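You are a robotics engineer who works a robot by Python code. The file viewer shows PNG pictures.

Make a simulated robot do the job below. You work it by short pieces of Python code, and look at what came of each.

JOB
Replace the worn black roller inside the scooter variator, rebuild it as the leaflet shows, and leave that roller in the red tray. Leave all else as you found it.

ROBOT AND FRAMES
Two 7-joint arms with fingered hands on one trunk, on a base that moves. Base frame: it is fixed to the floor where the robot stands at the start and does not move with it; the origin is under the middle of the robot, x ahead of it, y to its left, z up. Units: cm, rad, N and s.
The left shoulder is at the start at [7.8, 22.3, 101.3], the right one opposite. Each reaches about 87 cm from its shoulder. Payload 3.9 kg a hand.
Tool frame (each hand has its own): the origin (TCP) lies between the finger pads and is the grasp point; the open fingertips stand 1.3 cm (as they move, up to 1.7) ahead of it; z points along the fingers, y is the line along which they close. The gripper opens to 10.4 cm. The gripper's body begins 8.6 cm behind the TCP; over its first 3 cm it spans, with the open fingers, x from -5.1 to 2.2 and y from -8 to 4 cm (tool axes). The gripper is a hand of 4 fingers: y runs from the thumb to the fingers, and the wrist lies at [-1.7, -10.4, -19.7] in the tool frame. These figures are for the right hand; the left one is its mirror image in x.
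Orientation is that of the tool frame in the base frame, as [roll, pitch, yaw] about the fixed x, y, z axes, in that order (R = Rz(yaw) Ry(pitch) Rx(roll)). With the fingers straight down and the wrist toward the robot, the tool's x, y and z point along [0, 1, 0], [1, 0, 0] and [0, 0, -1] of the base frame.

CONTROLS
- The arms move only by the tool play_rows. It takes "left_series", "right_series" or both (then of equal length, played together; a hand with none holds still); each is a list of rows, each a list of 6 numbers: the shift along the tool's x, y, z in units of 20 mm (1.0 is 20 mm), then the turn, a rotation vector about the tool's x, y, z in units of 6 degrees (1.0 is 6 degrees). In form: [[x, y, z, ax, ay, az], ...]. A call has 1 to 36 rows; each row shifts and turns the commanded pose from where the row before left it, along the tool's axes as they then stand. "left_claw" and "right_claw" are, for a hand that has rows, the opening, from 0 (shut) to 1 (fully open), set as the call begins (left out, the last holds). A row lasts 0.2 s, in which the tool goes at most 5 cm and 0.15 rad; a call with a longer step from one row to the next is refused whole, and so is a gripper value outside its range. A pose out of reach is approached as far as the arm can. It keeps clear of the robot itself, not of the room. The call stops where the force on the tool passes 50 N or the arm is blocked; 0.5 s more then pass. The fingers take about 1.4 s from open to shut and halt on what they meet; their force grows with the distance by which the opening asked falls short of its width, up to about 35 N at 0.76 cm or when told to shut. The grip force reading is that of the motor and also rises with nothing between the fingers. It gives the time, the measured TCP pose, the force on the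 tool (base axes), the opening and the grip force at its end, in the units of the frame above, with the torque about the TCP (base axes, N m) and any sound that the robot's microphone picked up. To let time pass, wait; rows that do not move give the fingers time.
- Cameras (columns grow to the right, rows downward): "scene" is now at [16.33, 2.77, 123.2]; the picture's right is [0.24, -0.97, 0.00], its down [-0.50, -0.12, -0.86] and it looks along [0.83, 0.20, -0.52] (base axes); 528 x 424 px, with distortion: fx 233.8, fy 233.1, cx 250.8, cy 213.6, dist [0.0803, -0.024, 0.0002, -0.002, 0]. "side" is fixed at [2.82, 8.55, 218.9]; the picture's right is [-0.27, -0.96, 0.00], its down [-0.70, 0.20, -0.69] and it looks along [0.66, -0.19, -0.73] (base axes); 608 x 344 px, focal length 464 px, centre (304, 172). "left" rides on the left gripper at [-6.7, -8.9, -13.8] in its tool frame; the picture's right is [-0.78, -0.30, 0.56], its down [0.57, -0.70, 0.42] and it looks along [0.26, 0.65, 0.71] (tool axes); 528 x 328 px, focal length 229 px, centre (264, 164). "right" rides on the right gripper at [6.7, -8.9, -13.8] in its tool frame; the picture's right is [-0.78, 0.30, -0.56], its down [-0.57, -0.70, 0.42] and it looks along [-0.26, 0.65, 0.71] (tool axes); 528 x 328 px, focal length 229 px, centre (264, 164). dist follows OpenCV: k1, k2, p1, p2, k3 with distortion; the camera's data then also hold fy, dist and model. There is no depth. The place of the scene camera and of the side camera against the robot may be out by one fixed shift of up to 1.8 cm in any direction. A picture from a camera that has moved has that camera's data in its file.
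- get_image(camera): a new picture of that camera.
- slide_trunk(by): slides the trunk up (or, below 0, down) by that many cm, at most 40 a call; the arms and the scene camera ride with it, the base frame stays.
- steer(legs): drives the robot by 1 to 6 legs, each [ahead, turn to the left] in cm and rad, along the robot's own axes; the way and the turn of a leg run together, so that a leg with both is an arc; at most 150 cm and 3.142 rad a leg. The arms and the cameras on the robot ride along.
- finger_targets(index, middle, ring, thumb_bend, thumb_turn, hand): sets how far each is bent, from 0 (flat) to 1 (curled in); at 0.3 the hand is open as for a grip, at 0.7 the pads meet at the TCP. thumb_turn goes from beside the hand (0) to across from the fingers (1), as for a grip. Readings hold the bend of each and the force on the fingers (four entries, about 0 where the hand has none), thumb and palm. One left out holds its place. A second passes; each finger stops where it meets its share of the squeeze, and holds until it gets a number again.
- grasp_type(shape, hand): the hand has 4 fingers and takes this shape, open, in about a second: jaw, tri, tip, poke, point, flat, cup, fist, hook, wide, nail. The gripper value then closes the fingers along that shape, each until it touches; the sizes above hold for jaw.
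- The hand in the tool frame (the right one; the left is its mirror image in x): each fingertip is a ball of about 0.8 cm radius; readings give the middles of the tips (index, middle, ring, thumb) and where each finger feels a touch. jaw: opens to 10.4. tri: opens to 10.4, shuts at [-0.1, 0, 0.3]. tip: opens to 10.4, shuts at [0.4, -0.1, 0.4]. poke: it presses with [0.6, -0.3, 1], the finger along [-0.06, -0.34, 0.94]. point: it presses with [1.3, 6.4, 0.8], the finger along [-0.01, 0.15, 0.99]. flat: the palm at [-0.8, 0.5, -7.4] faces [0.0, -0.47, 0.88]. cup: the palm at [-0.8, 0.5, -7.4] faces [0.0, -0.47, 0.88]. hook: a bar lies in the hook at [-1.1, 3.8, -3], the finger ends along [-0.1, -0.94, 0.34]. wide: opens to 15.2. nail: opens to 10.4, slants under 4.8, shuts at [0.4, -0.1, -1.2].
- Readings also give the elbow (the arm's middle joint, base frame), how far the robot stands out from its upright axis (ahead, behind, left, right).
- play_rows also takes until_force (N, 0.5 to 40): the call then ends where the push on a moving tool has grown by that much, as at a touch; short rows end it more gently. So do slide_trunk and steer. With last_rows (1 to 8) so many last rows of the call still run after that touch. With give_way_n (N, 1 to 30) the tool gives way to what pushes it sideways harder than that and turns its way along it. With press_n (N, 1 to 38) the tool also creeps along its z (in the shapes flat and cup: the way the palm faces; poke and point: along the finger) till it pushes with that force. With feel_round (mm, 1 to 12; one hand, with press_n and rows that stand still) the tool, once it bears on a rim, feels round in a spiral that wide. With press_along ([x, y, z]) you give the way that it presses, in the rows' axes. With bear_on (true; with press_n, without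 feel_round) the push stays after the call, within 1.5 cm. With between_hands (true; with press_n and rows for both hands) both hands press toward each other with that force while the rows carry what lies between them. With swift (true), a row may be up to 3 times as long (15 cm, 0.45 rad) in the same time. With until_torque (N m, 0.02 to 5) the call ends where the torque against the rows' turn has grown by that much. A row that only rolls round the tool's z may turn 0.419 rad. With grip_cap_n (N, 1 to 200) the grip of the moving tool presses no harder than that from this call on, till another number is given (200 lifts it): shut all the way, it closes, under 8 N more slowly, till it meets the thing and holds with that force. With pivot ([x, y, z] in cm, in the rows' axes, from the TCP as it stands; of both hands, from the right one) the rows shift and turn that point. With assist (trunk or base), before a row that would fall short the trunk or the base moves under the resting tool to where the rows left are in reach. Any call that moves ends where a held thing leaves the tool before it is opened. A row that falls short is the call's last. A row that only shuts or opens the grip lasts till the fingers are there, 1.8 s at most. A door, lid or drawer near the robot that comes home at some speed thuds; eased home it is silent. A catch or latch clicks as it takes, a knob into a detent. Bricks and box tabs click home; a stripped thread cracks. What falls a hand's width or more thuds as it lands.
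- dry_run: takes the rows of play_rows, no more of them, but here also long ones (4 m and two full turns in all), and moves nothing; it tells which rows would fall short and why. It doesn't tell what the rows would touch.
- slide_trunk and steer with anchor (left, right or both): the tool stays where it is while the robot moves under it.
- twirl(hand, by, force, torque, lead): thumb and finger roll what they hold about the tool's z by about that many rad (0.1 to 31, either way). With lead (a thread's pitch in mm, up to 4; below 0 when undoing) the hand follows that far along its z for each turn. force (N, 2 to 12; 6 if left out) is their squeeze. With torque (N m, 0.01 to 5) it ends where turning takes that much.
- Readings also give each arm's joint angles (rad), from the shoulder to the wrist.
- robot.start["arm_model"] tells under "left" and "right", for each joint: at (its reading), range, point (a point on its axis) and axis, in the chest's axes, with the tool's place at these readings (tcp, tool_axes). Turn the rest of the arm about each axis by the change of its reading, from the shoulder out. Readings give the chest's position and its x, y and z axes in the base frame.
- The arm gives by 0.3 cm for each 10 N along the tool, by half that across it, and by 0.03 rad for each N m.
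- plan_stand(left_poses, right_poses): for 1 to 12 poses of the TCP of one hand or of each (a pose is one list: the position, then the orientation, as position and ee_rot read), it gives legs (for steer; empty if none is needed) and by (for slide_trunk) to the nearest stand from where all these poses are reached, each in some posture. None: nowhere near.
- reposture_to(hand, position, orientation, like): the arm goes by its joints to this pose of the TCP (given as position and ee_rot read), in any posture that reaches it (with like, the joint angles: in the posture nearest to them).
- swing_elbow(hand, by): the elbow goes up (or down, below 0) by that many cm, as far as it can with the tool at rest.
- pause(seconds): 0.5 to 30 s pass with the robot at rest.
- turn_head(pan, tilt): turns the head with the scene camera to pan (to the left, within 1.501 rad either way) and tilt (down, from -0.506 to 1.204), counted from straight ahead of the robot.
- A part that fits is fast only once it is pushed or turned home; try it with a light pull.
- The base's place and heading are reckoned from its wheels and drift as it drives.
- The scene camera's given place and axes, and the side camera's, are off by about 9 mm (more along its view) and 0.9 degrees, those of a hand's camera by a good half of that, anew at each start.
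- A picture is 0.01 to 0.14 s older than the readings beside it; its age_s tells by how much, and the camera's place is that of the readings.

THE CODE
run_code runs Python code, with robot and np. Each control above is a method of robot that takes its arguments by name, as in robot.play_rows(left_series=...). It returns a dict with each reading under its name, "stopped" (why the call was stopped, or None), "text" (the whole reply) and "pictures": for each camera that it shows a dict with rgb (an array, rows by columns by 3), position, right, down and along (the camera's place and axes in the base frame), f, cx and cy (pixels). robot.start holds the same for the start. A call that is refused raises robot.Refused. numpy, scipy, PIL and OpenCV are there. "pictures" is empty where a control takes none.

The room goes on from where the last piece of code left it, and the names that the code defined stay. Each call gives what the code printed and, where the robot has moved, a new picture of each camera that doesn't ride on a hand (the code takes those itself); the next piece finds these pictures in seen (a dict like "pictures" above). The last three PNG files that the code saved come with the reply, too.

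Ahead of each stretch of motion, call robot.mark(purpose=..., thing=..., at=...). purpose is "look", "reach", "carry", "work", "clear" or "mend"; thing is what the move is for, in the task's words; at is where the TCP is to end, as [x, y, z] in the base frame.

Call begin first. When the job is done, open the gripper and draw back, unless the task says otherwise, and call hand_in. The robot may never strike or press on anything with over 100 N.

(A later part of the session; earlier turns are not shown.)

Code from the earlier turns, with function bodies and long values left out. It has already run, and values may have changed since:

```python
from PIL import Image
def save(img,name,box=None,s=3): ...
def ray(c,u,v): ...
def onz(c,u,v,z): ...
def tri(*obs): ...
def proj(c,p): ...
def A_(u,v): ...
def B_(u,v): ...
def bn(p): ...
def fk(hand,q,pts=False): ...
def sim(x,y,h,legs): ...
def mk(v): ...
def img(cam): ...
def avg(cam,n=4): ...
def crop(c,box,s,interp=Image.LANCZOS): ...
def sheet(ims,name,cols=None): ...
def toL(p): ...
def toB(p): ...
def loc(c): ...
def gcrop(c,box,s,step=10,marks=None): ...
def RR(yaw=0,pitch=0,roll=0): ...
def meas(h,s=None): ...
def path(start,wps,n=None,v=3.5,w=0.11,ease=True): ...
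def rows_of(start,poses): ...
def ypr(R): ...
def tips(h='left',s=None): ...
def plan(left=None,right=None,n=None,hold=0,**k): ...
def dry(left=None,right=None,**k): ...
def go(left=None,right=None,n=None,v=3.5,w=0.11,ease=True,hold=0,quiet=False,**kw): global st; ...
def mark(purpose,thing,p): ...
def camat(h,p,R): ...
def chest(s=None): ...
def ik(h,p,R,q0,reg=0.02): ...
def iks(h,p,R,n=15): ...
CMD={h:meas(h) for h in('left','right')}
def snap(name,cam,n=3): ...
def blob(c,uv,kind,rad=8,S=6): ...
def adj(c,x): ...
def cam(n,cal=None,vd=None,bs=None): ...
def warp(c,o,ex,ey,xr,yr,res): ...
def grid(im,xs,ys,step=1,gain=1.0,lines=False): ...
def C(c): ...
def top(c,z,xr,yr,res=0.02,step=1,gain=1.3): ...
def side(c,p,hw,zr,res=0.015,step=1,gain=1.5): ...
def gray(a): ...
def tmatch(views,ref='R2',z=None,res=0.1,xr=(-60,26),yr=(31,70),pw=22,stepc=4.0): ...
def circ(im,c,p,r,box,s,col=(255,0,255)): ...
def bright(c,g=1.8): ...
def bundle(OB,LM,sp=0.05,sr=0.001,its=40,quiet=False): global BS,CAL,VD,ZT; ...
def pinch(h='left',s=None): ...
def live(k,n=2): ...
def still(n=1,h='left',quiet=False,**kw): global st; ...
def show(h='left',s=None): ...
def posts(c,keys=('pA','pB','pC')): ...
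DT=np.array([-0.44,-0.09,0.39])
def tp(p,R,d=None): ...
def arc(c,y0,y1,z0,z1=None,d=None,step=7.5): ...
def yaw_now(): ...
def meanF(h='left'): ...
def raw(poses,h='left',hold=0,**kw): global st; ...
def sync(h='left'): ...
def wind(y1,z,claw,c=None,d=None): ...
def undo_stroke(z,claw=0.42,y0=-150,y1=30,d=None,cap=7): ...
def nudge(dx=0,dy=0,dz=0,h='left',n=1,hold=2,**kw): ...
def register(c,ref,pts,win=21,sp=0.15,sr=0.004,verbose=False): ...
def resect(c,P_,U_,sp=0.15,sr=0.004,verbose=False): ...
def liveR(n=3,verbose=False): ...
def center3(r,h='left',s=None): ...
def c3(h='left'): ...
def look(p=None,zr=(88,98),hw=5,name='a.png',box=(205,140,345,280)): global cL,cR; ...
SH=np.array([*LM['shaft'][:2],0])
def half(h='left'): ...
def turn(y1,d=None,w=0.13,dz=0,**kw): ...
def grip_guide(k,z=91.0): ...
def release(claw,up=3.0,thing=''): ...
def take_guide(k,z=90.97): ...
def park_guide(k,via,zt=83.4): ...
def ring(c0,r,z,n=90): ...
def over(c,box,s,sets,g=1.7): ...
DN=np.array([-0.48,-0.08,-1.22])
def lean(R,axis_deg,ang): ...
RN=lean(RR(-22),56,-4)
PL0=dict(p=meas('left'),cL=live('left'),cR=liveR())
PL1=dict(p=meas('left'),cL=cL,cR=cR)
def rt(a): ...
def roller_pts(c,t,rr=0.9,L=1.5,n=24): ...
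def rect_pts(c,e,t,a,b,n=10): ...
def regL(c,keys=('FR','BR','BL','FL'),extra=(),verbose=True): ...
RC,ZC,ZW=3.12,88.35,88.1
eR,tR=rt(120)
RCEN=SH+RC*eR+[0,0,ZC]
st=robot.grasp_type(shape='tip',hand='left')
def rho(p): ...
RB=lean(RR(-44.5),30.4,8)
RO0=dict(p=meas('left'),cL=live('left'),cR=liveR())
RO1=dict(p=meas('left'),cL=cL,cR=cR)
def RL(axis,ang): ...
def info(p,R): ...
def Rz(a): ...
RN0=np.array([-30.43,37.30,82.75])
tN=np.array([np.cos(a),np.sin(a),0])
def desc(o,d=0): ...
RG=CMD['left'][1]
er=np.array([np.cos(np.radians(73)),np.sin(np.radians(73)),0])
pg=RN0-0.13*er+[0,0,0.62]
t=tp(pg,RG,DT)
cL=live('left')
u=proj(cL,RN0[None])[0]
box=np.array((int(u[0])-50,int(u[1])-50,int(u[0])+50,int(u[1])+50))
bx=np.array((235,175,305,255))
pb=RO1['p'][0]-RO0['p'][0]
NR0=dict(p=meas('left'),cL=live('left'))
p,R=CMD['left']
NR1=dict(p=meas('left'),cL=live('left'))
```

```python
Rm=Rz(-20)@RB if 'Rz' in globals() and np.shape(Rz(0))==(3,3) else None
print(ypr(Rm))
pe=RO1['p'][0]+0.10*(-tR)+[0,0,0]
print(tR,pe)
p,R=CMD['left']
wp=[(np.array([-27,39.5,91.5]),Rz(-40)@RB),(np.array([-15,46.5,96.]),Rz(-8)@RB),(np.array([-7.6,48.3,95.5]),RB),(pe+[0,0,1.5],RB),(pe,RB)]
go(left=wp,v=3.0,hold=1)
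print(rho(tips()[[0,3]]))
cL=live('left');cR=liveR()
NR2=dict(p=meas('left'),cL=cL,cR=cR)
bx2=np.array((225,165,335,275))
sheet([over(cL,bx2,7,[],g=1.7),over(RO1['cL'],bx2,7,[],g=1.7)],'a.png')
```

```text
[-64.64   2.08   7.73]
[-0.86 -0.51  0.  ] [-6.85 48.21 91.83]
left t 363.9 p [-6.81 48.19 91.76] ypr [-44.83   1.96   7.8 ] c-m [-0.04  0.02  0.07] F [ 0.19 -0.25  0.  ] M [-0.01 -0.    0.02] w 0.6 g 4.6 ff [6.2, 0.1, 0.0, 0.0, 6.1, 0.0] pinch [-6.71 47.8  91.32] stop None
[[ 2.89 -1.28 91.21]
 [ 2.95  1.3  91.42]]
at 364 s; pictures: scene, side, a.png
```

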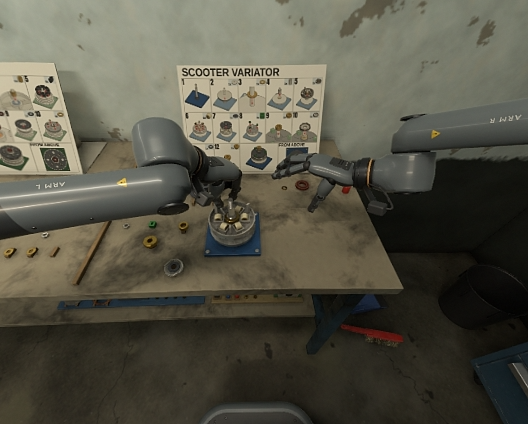

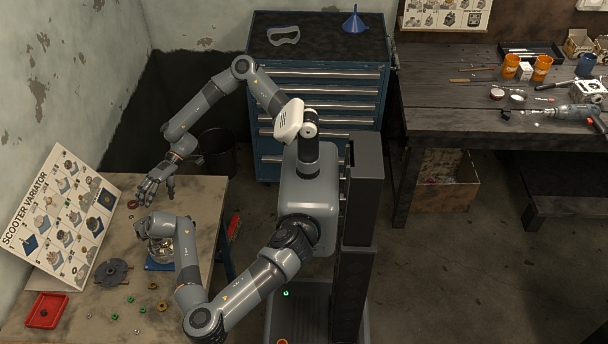

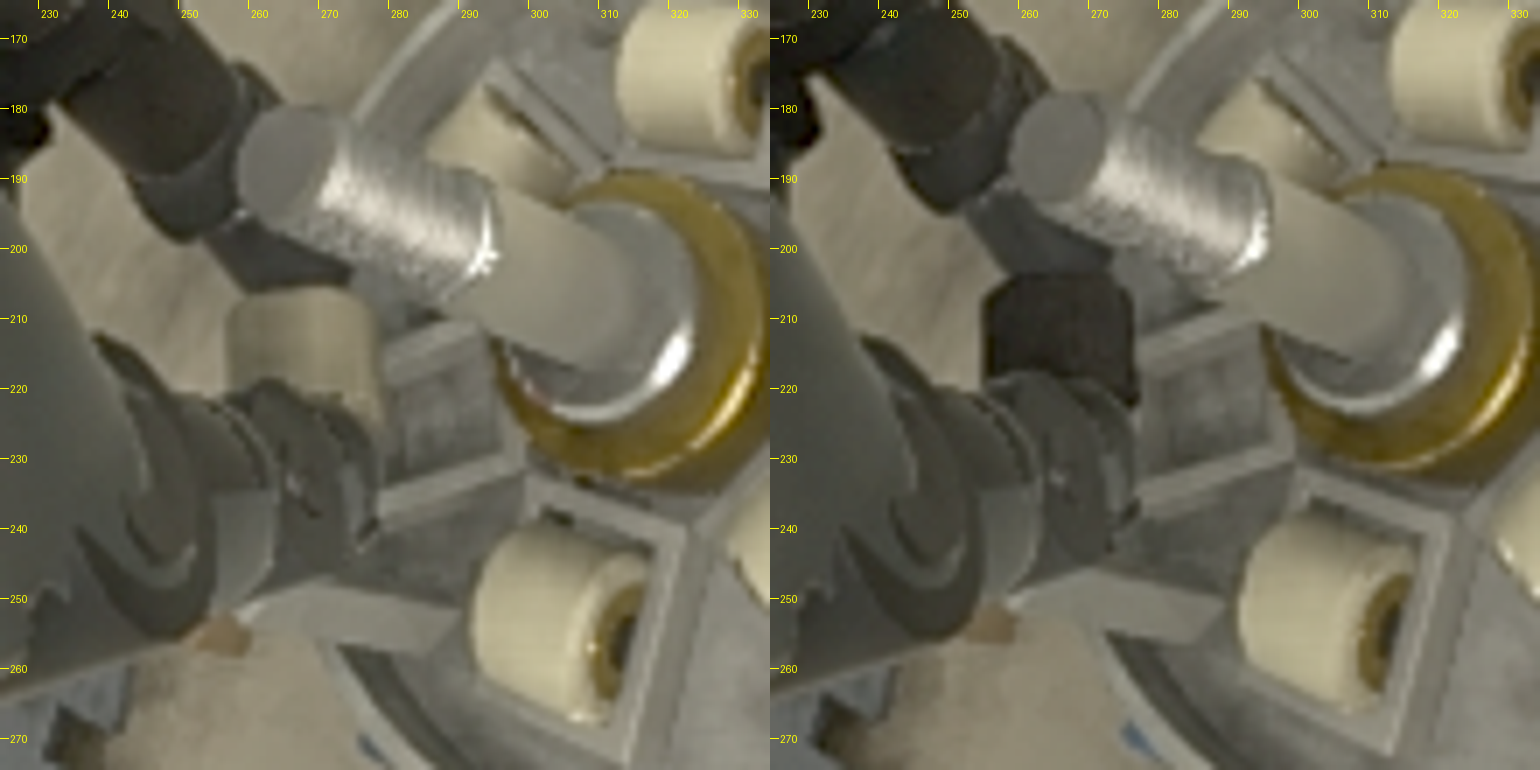

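```python
pc=RCEN+[0,0,2.4]
u=proj(cR,pc[None])[0];b3=np.array((int(u[0])-40,int(u[1])-35,int(u[0])+40,int(u[1])+45))
sheet([over(cR,b3,9,[(roller_pts(pc,tR,L=1.45),(255,0,0))],g=1.7),over(RO1['cR'],b3,9,[(roller_pts(pc,tR,L=1.45),(255,0,0))],g=1.7)],'a.png')
print(proj(cR,np.array([pc,pc+0.1*eR,pc+0.1*tR,pc+[0,0,0.1]])))
```

```text
[[178.66 121.98]
 [179.26 122.05]
 [178.1  121.52]
 [179.01 121.27]]
at 364 s; pictures: a.png
```

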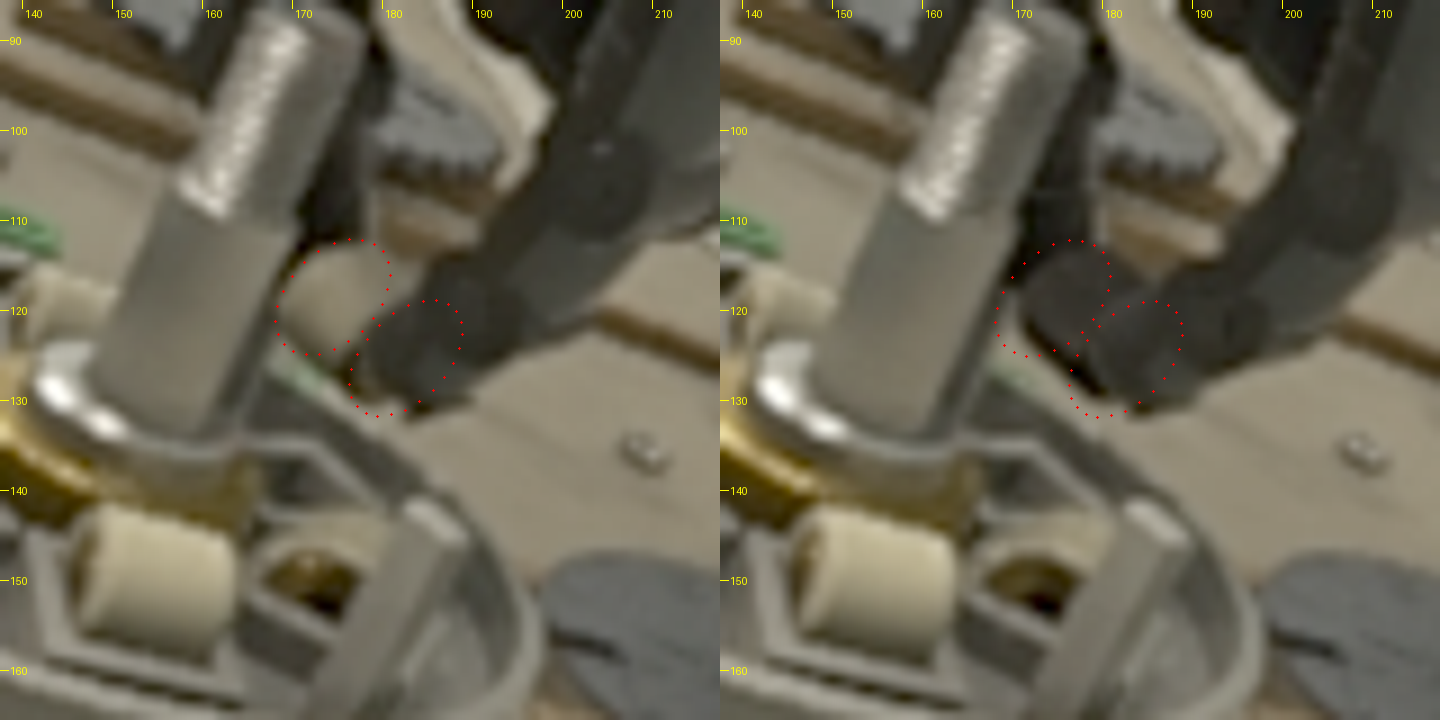

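```python
half()
p,R=CMD['left']
pt=np.r_[(meas('left')[0]+0.07*eR+0.02*tR)[:2],89.33]
pt[:2]+=0
go(left=[(np.r_[pt[:2],91.0],R),(pt,R)],v=0.6,until_force=3,hold=1)
print(rho(tips()[[0,3]]),st['left_touch'])
cL=live('left');cR=liveR()
sheet([over(cL,bx2,6,[],g=1.7),over(RO0['cL'],bx2,6,[],g=1.7),over(cR,b3+[0,10,0,10],8,[(roller_pts(RCEN,tR,L=1.45),(255,0,0))],g=1.7),over(RO0['cR'],b3+[0,10,0,10],8,[(roller_pts(RCEN,tR,L=1.45),(255,0,0))],g=1.7)],'a.png',2)
```

```text
left t 365.9 p [-6.82 48.27 89.45] ypr [-44.83   1.96   7.8 ] c-m [0. 0. 0.] F [0.31 0.63 1.3 ] M [0.02 0.05 0.02] w 0.6 g 5.1 ff [7.7, 0.0, 0.0, 0.0, 6.4, 0.1] pinch [-6.72 47.88 89.01] stop stopped in row 6 (left hand): the force on the tool changed by as much as was asked; the commanded pose now lies on the row's line, as far along as the tool got
    ["stopped in row 6 (left hand): the force on the tool changed by as much as was asked; the commanded pose now lies on the row's line, as far along as the tool got"]
[[ 2.97 -1.31 88.9 ]
 [ 3.03  1.27 89.11]] [[-0.65, 0.65, 0.63], None, None, [-0.26, -0.82, 0.29]]
at 366 s; pictures: scene, side, a.png
```

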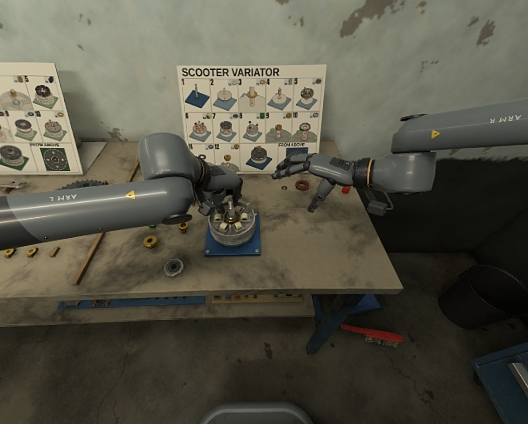

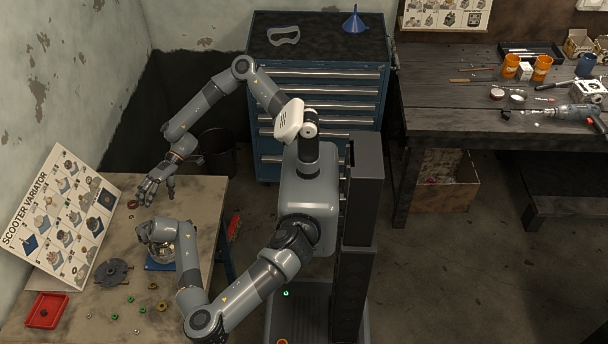

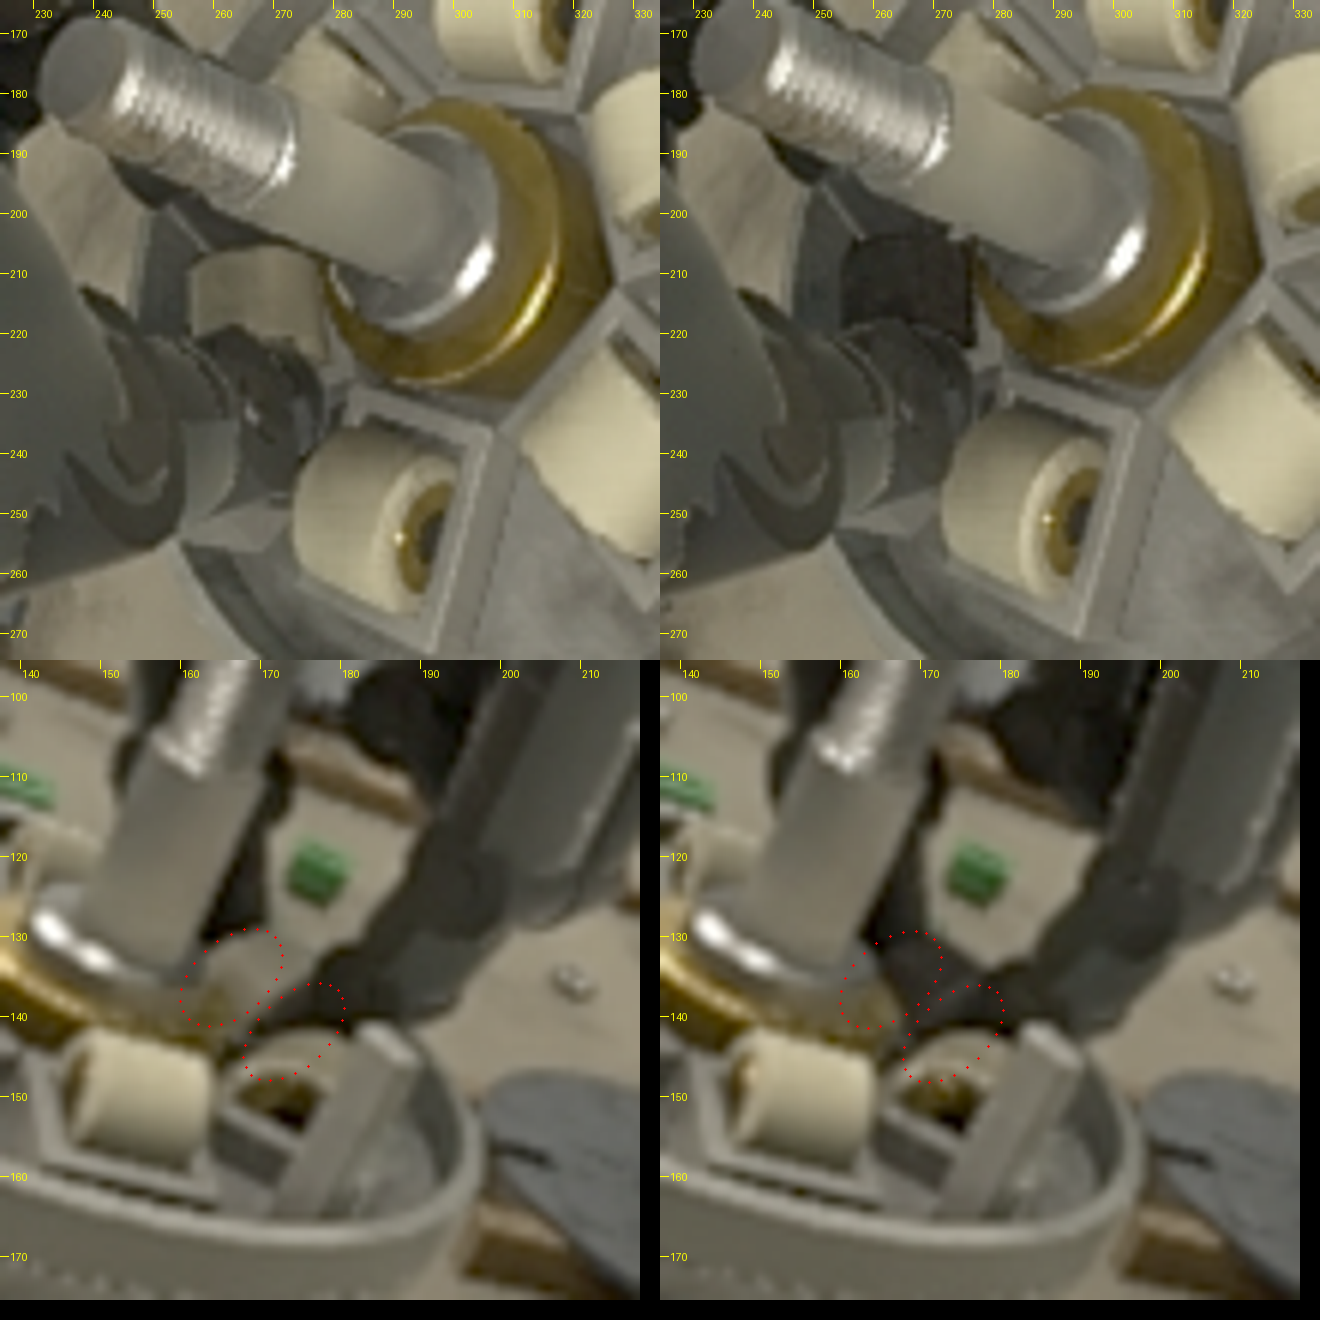

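```python
p,R=CMD['left'];mark('clear','new roller',p+[0,0,6])
go(left=[(p+[0,0,0.05],R)],n=1,left_claw=0.19)
print(rho(tips()[[0,3]]),st['left_touch'])
go(left=[(p+[0,0,1.5],R),(p+[-0.3,0.5,6],R)],v=1.5)
cL=live('left');cR=liveR();cS=live('scene')
allr=np.vstack([roller_pts(np.r_[SH[:2],88.4]+RC*rt(a)[0],rt(a)[1],L=1.45) for a in range(0,360,60)])
u=proj(cL,np.r_[SH[:2],88.4][None])[0];b4=np.array((int(u[0])-55,int(u[1])-55,int(u[0])+55,int(u[1])+55))
sheet([over(cL,b4,7,[(allr,(255,0,0))],g=1.5),over(cR,np.array((110,100,210,190)),8,[(allr,(255,0,0))],g=1.5)],'a.png')
```

```text
left t 367.4 p [-6.73 48.37 89.47] ypr [-44.83   1.96   7.8 ] c-m [-0.09 -0.1   0.03] F [0.11 1.84 1.1 ] M [-0.01 -0.03  0.03] w 2.21 g 3.9 ff [1.8, 0.0, 0.1, 0.0, 4.0, 0.0] pinch [-6.62 48.03 89.  ] stop None
[[ 3.18 -1.97 88.95]
 [ 2.97  1.6  89.05]] [[-1.31, 2.0, 0.99], None, None, [0.08, -2.45, 0.54]]
left t 368.3 p [-6.72 48.32 89.8 ] ypr [-44.82   1.91   7.62] c-m [0. 0. 0.] F [-0.19 -0.38  0.8 ] M [ 0.03 -0.01  0.02] w 2.13 g 0.0 ff [0.0, 0.0, 0.0, 0.1, 0.5, 0.0] pinch [-6.53 47.99 89.37] stop stopped in row 2 (left hand): the held thing left the tool; the commanded pose is now the measured one
    ['stopped in row 2 (left hand): the held thing left the tool; the commanded pose is now the measured one']
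at 368 s; pictures: scene, side, a.png
```

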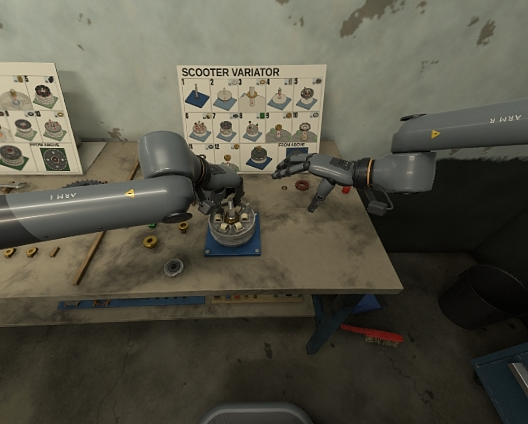

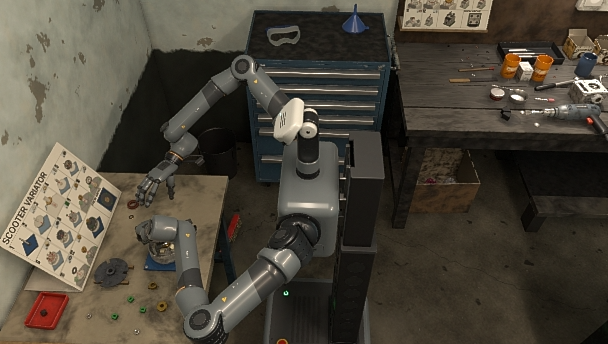

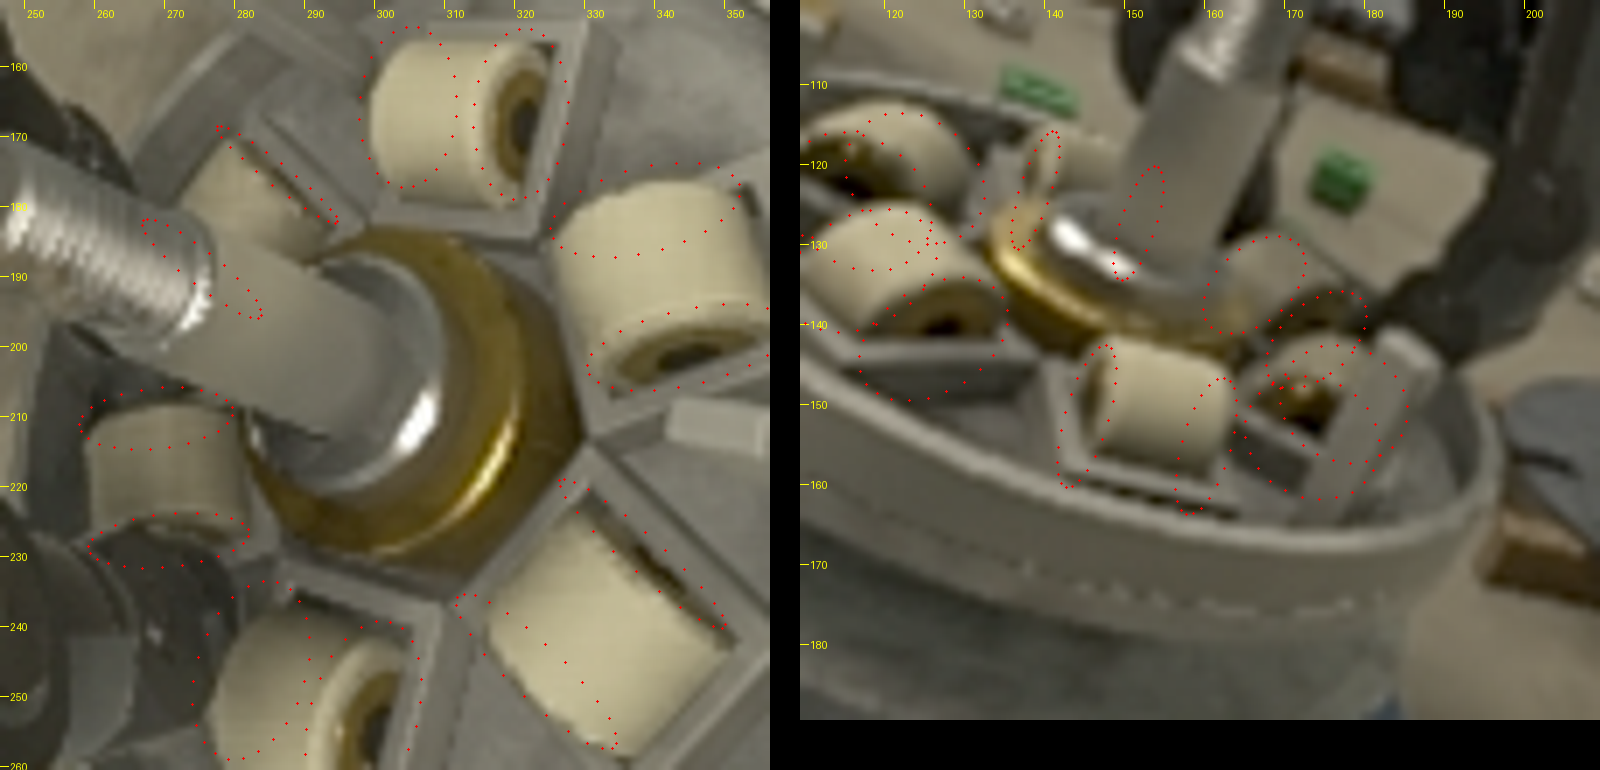

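```python
p,R=CMD['left']
go(left=[(p+[-0.1,0,2],RB),(p+[-0.4,0.5,5],RB),(np.array([-9.5,53,97.]),RN)],v=2.5,quiet=True);print(st['stopped'])
cL=live('left');cR=liveR();cS=live('scene')
u=proj(cL,np.r_[SH[:2],88.4][None])[0];b4=np.array((int(u[0])-55,int(u[1])-55,int(u[0])+55,int(u[1])+55))
sheet([over(cL,b4,7,[],g=1.5),over(cR,np.array((110,100,210,190)),8,[(allr,(255,0,0))],g=1.5),top(cS,88.8,(-12,2),(38,52),0.02)],'a.png')
```

```text
None
at 370 s; pictures: scene, side
```

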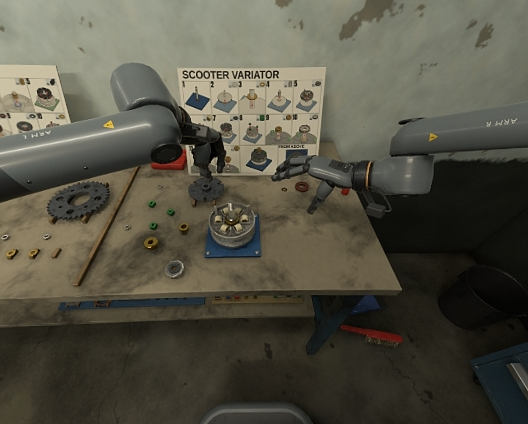

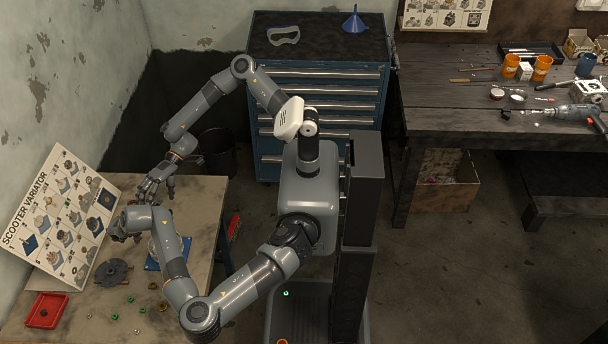

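```python
sheet([over(cL,b4,6,[],g=1.5),over(cR,np.array((110,100,210,190)),6,[(allr,(255,0,0))],g=1.5),top(cS,88.8,(-12,2),(38,52),0.022)],'a.png')
Image.fromarray(np.asarray(bright(cL,1.3)['rgb']).clip(0,255).astype('uint8')).resize((1584,984),Image.BICUBIC).save('b.png')
```

```text
at 370 s; pictures: a.png, b.png
```

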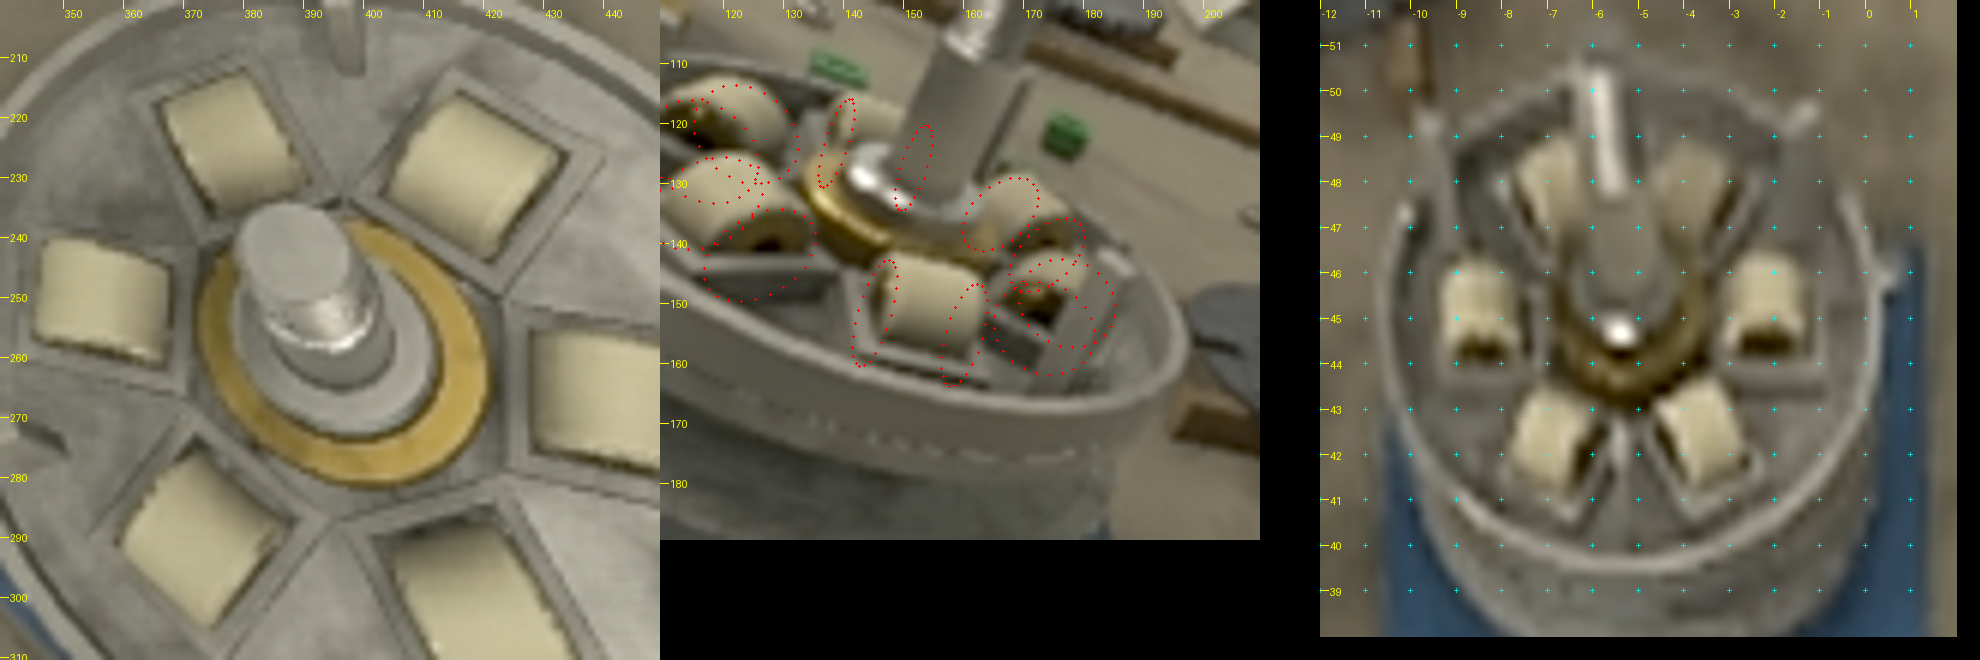

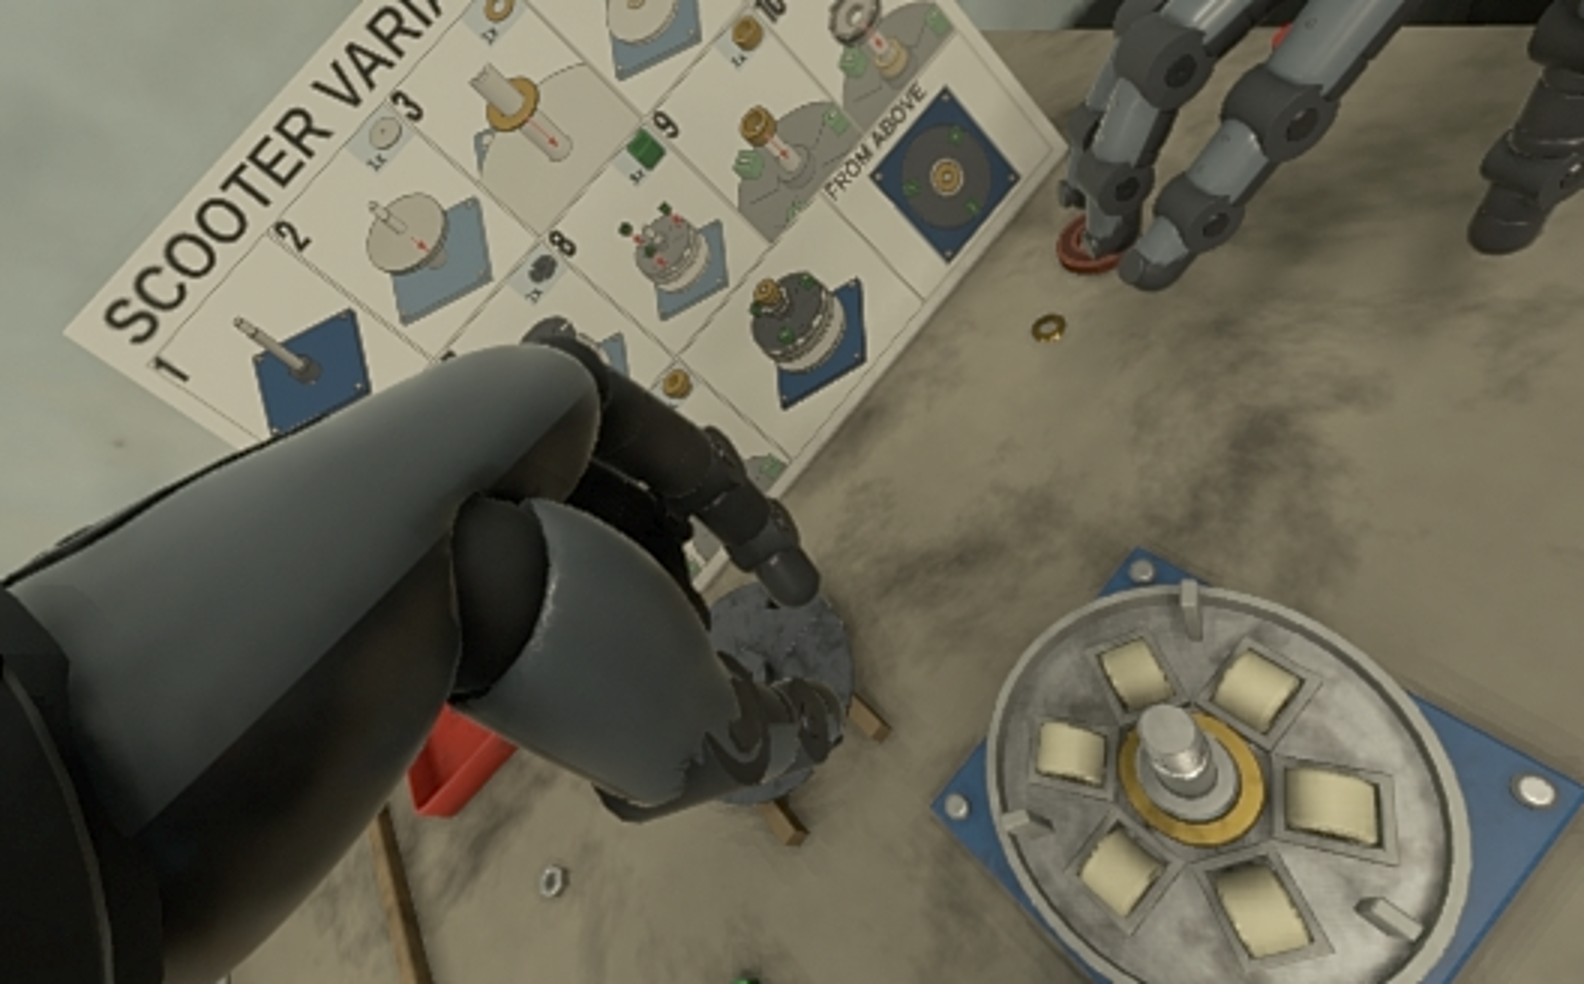

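```python
t=tp([-14.1,62.1,87.6],RN,DN)
mark('reach','ramp plate',tp([-14.1,62.1,84.6],RN,DN)[0])
st=robot.grasp_type(shape='nail',hand='left');show('left')
go(left=[(t[0]+[0.6,-1,3.5],RN),t],v=2.8,left_claw=0.35,grip_cap_n=12,hold=1)
print(tips())
cL=live('left');cS=live('scene');cR=liveR()
HB=np.array([-14.15,62.2,0])
u=proj(cL,np.r_[HB[:2],83.65][None])[0];b4=np.array((int(u[0])-70,int(u[1])-70,int(u[0])+70,int(u[1])+70))
sheet([over(cL,b4,6,[(ring(HB,5.35,83.65),(255,0,0)),(ring(HB,1.35,84.47,40),(0,255,0))],g=1.9),top(cL,83.65,(-21,-7),(55,69),0.017,gain=2)],'a.png')
```

```text
left t 371.4 p [-9.5  52.87 97.05] ypr [-22.1   -0.83  -3.78] c-m [ 0.    0.13 -0.05] F [ 0.63 -0.31  0.  ] M [ 0.03 -0.01  0.  ] w 9.54 g 0.1 ff [0.1, 0.0, 0.1, 0.0, 0.0, 0.0] pinch [-8.96 52.49 96.78] stop None
left t 373.4 p [-14.32  62.22  86.4 ] ypr [-22.11  -0.95  -3.78] c-m [-0.12  0.09 -0.05] F [0.38 0.13 0.7 ] M [-0.01 -0.    0.02] w 3.55 g 0.0 ff [0.0, 0.1, 0.1, 0.0, 0.0, 0.0] pinch [-13.93  61.91  87.68] stop None
[[-12.56  64.14  87.67]
 [-15.71  62.42  90.88]
 [-17.67  62.94  91.59]
 [-15.3   59.69  87.69]]
at 373 s; pictures: scene, side, a.png
```

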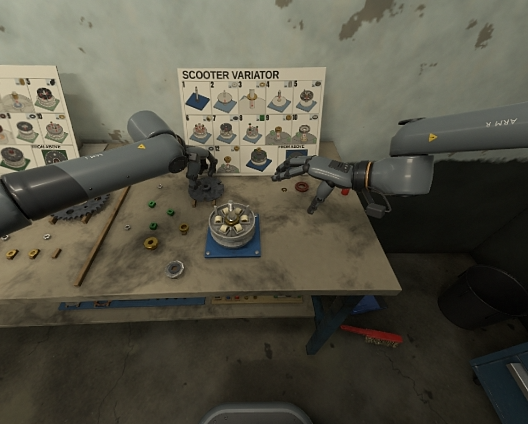

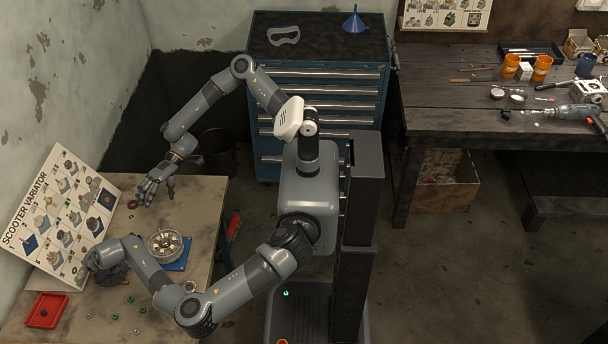

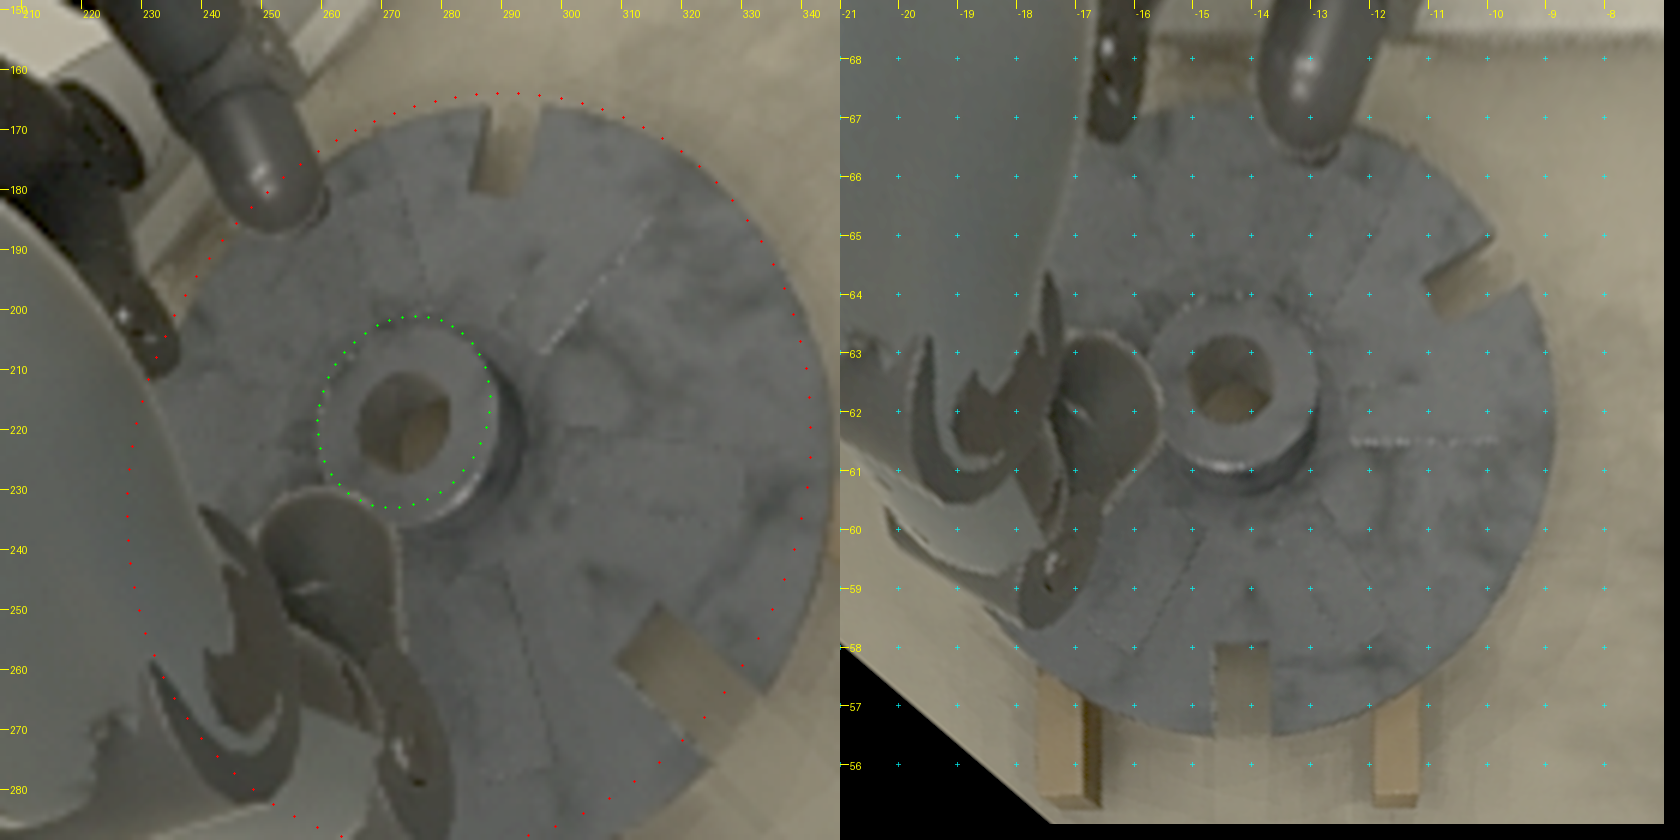

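```python
half()
tt=np.array([-14.48,62.02,83.1])
go(left=[(np.r_[tt[:2],85.0],RN),(tt,RN)],v=0.8,until_force=3,hold=1)
print(tips()[[0,3]],st['left_touch'])
cL=live('left')
b5=np.array((205,140,345,280))
sheet([over(cL,b5,6,[],g=1.9),over(PL0['cL'],b5,6,[],g=1.9)],'a.png')
```

```text
left t 375.1 p [-14.55  61.88  83.23] ypr [-22.1   -0.83  -3.78] c-m [ 0.07  0.14 -0.13] F [-0.74  1.23  2.4 ] M [ 0.02  0.02 -0.02] w 3.62 g 0.0 ff [1.3, 0.0, 0.0, 0.0, 0.6, 0.0] pinch [-14.15  61.58  84.51] stop None
[[-12.79  63.8   84.51]
 [-15.52  59.35  84.52]] [[-0.4, 2.0, -0.47], None, None, [0.02, -2.62, -0.41]]
at 375 s; pictures: scene, side, a.png
```

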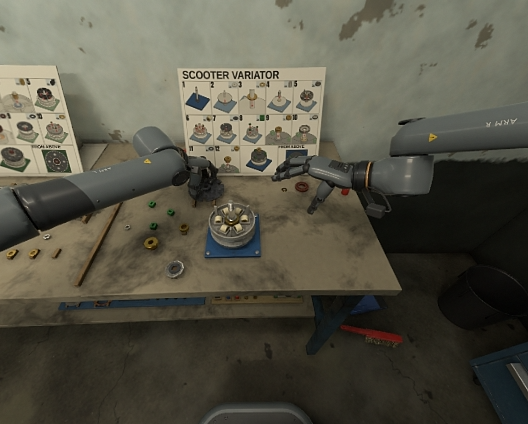

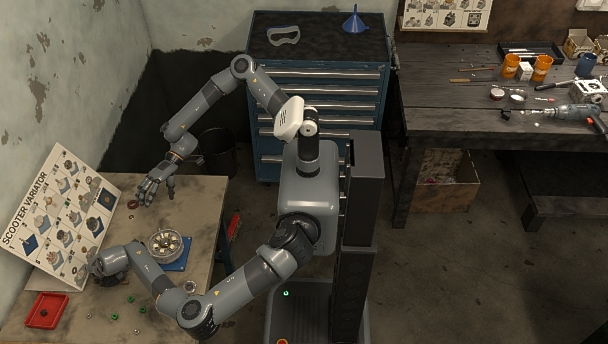

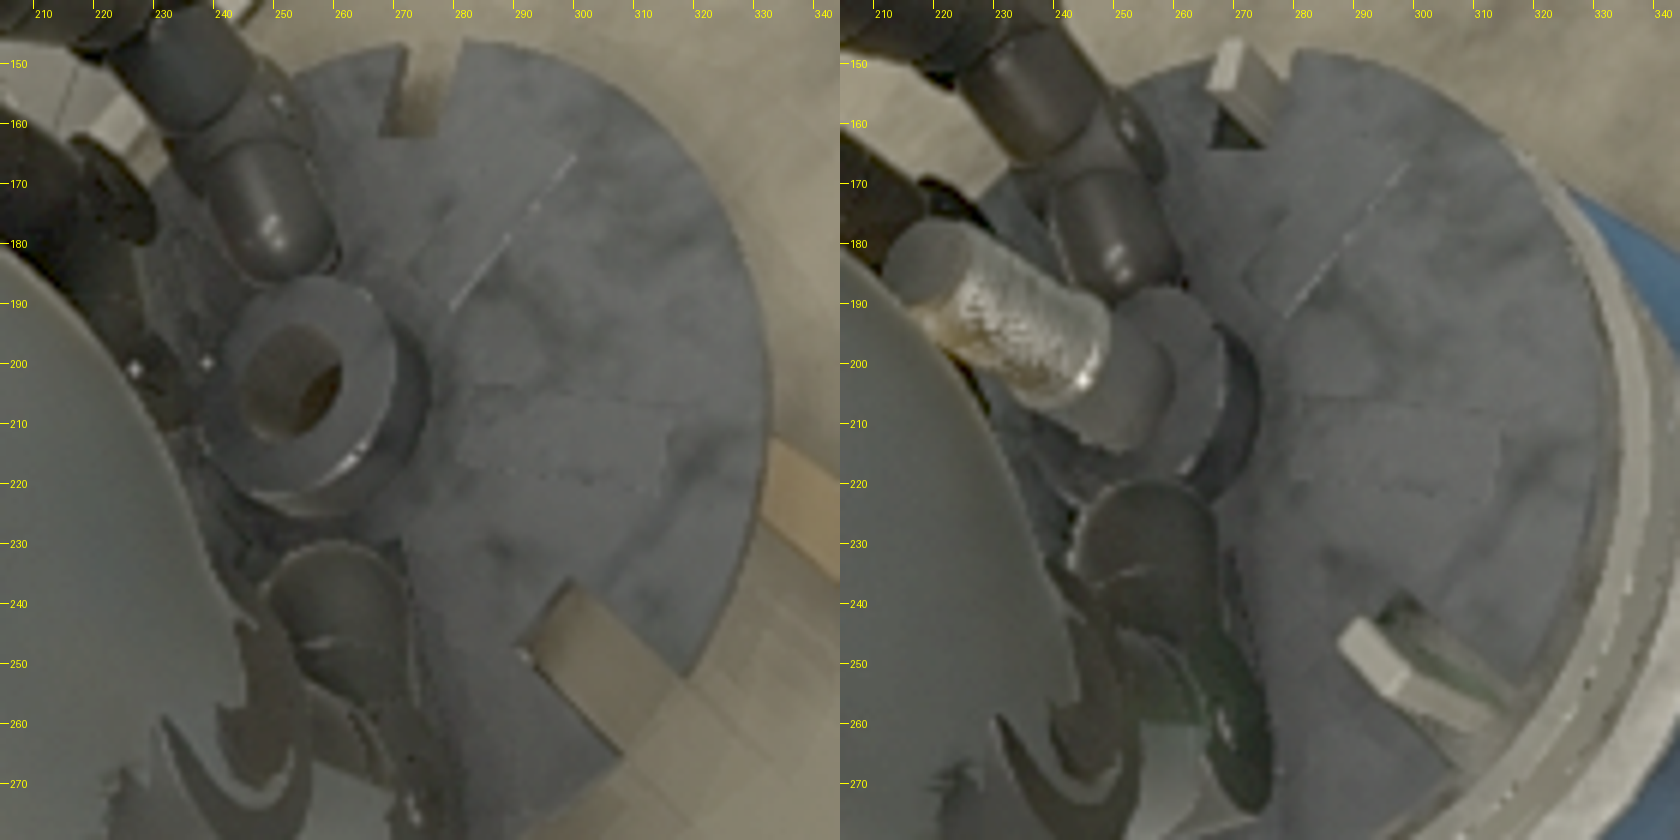

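```python
from scipy.optimize import least_squares
def plate_pts(x):
    cx,cy,z,a=x[:4];o=[]
    for A in(30,270):
        e=np.array([np.cos(np.radians(A+a)),np.sin(np.radians(A+a))]);t=np.array([-e[1],e[0]])
        for r_,s in((3.82,1),(3.82,-1),(5.36,1),(5.36,-1)): o.append(np.r_[np.array([cx,cy])+r_*e+0.49*s*t,z])
    return np.array(o)
def fitplate(c,px,x0):
    px=np.array(px,float);m=~np.isnan(px[:,0])
    r=least_squares(lambda x:(proj(c,plate_pts(x))-px)[m].ravel(),x0);return r.x,np.abs(r.fun).max()
N=np.nan
a1=fitplate(cL,[(267.5,162.3),(277.2,162.0),(272.3,146.7),(281.7,146.2),(299.5,235.6),(290.3,246.8),(318,252.5),(308,265.7)],[-14.2,61.9,83.65,0])
a0=fitplate(PL0['cL'],[(265.5,164.2),(275.7,164.0),(N,N),(280,147.7),(298,238.3),(N,N),(316.3,254.3),(N,N)],[-5.2,45.3,89.88,0])
print(a1,a1[0][:3]-meas('left')[0]);print(a0,a0[0][:3]-PL0['p'][0])
```

```text
(array([-14.16,  61.79,  83.79,   0.55]), np.float64(0.719206066580341)) [ 0.38 -0.09  0.56]
(array([-5.29, 45.19, 90.  ,  1.48]), np.float64(0.5838742627785223)) [ 0.28 -0.21  0.52]
at 375 s; pictures: none, as the robot has not moved
```

```python
pc_=CMD['left'][0].copy()
still(1,left_claw=0.0,grip_cap_n=12,press_n=3)
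print(tips()[[0,3]],st['left_touch'])
PM0=dict(p=meas('left'),cL=live('left'))
CMD['left']=(CMD['left'][0],RN)
p=CMD['left'][0]
mark('carry','ramp plate',PL0['p'][0])
go(left=[(p+[0,0,2.0],RN)],v=0.7,hold=2)
print(meanF())
PM1=dict(p=meas('left'),cL=live('left'),cR=liveR())
sheet([over(PM0['cL'],b5,4.5,[],g=1.9),over(PM1['cL'],b5,4.5,[],g=1.9),over(PL1['cL'],b5,4.5,[],g=1.9)],'a.png')
```

```text
left t 376.2 p [-14.56  61.83  83.23] ypr [-22.1   -0.83  -3.78] c-m [0. 0. 0.] F [-0.37 -0.76  2.8 ] M [ 0.01 -0.02  0.02] w 2.9 g 4.4 ff [2.1, 0.1, 0.0, 0.0, 2.4, 0.0] pinch [-14.07  61.79  84.51] stop None
[[-12.96  63.55  84.5 ]
 [-15.19  60.02  84.53]] [[-0.62, 1.77, -0.68], None, None, [-0.05, -1.67, -0.72]]
left t 377.6 p [-14.61  62.15  85.05] ypr [-22.11  -0.95  -3.78] c-m [ 0.06 -0.32  0.18] F [ 0.03 -0.09 -3.3 ] M [0.03 0.02 0.01] w 2.42 g 12.3 ff [8.7, 0.0, 0.1, 0.0, 8.8, 0.0] pinch [-14.29  62.09  86.42] stop None
[-0.19 -0.17 -2.12]
at 378 s; pictures: scene, side, a.png
```

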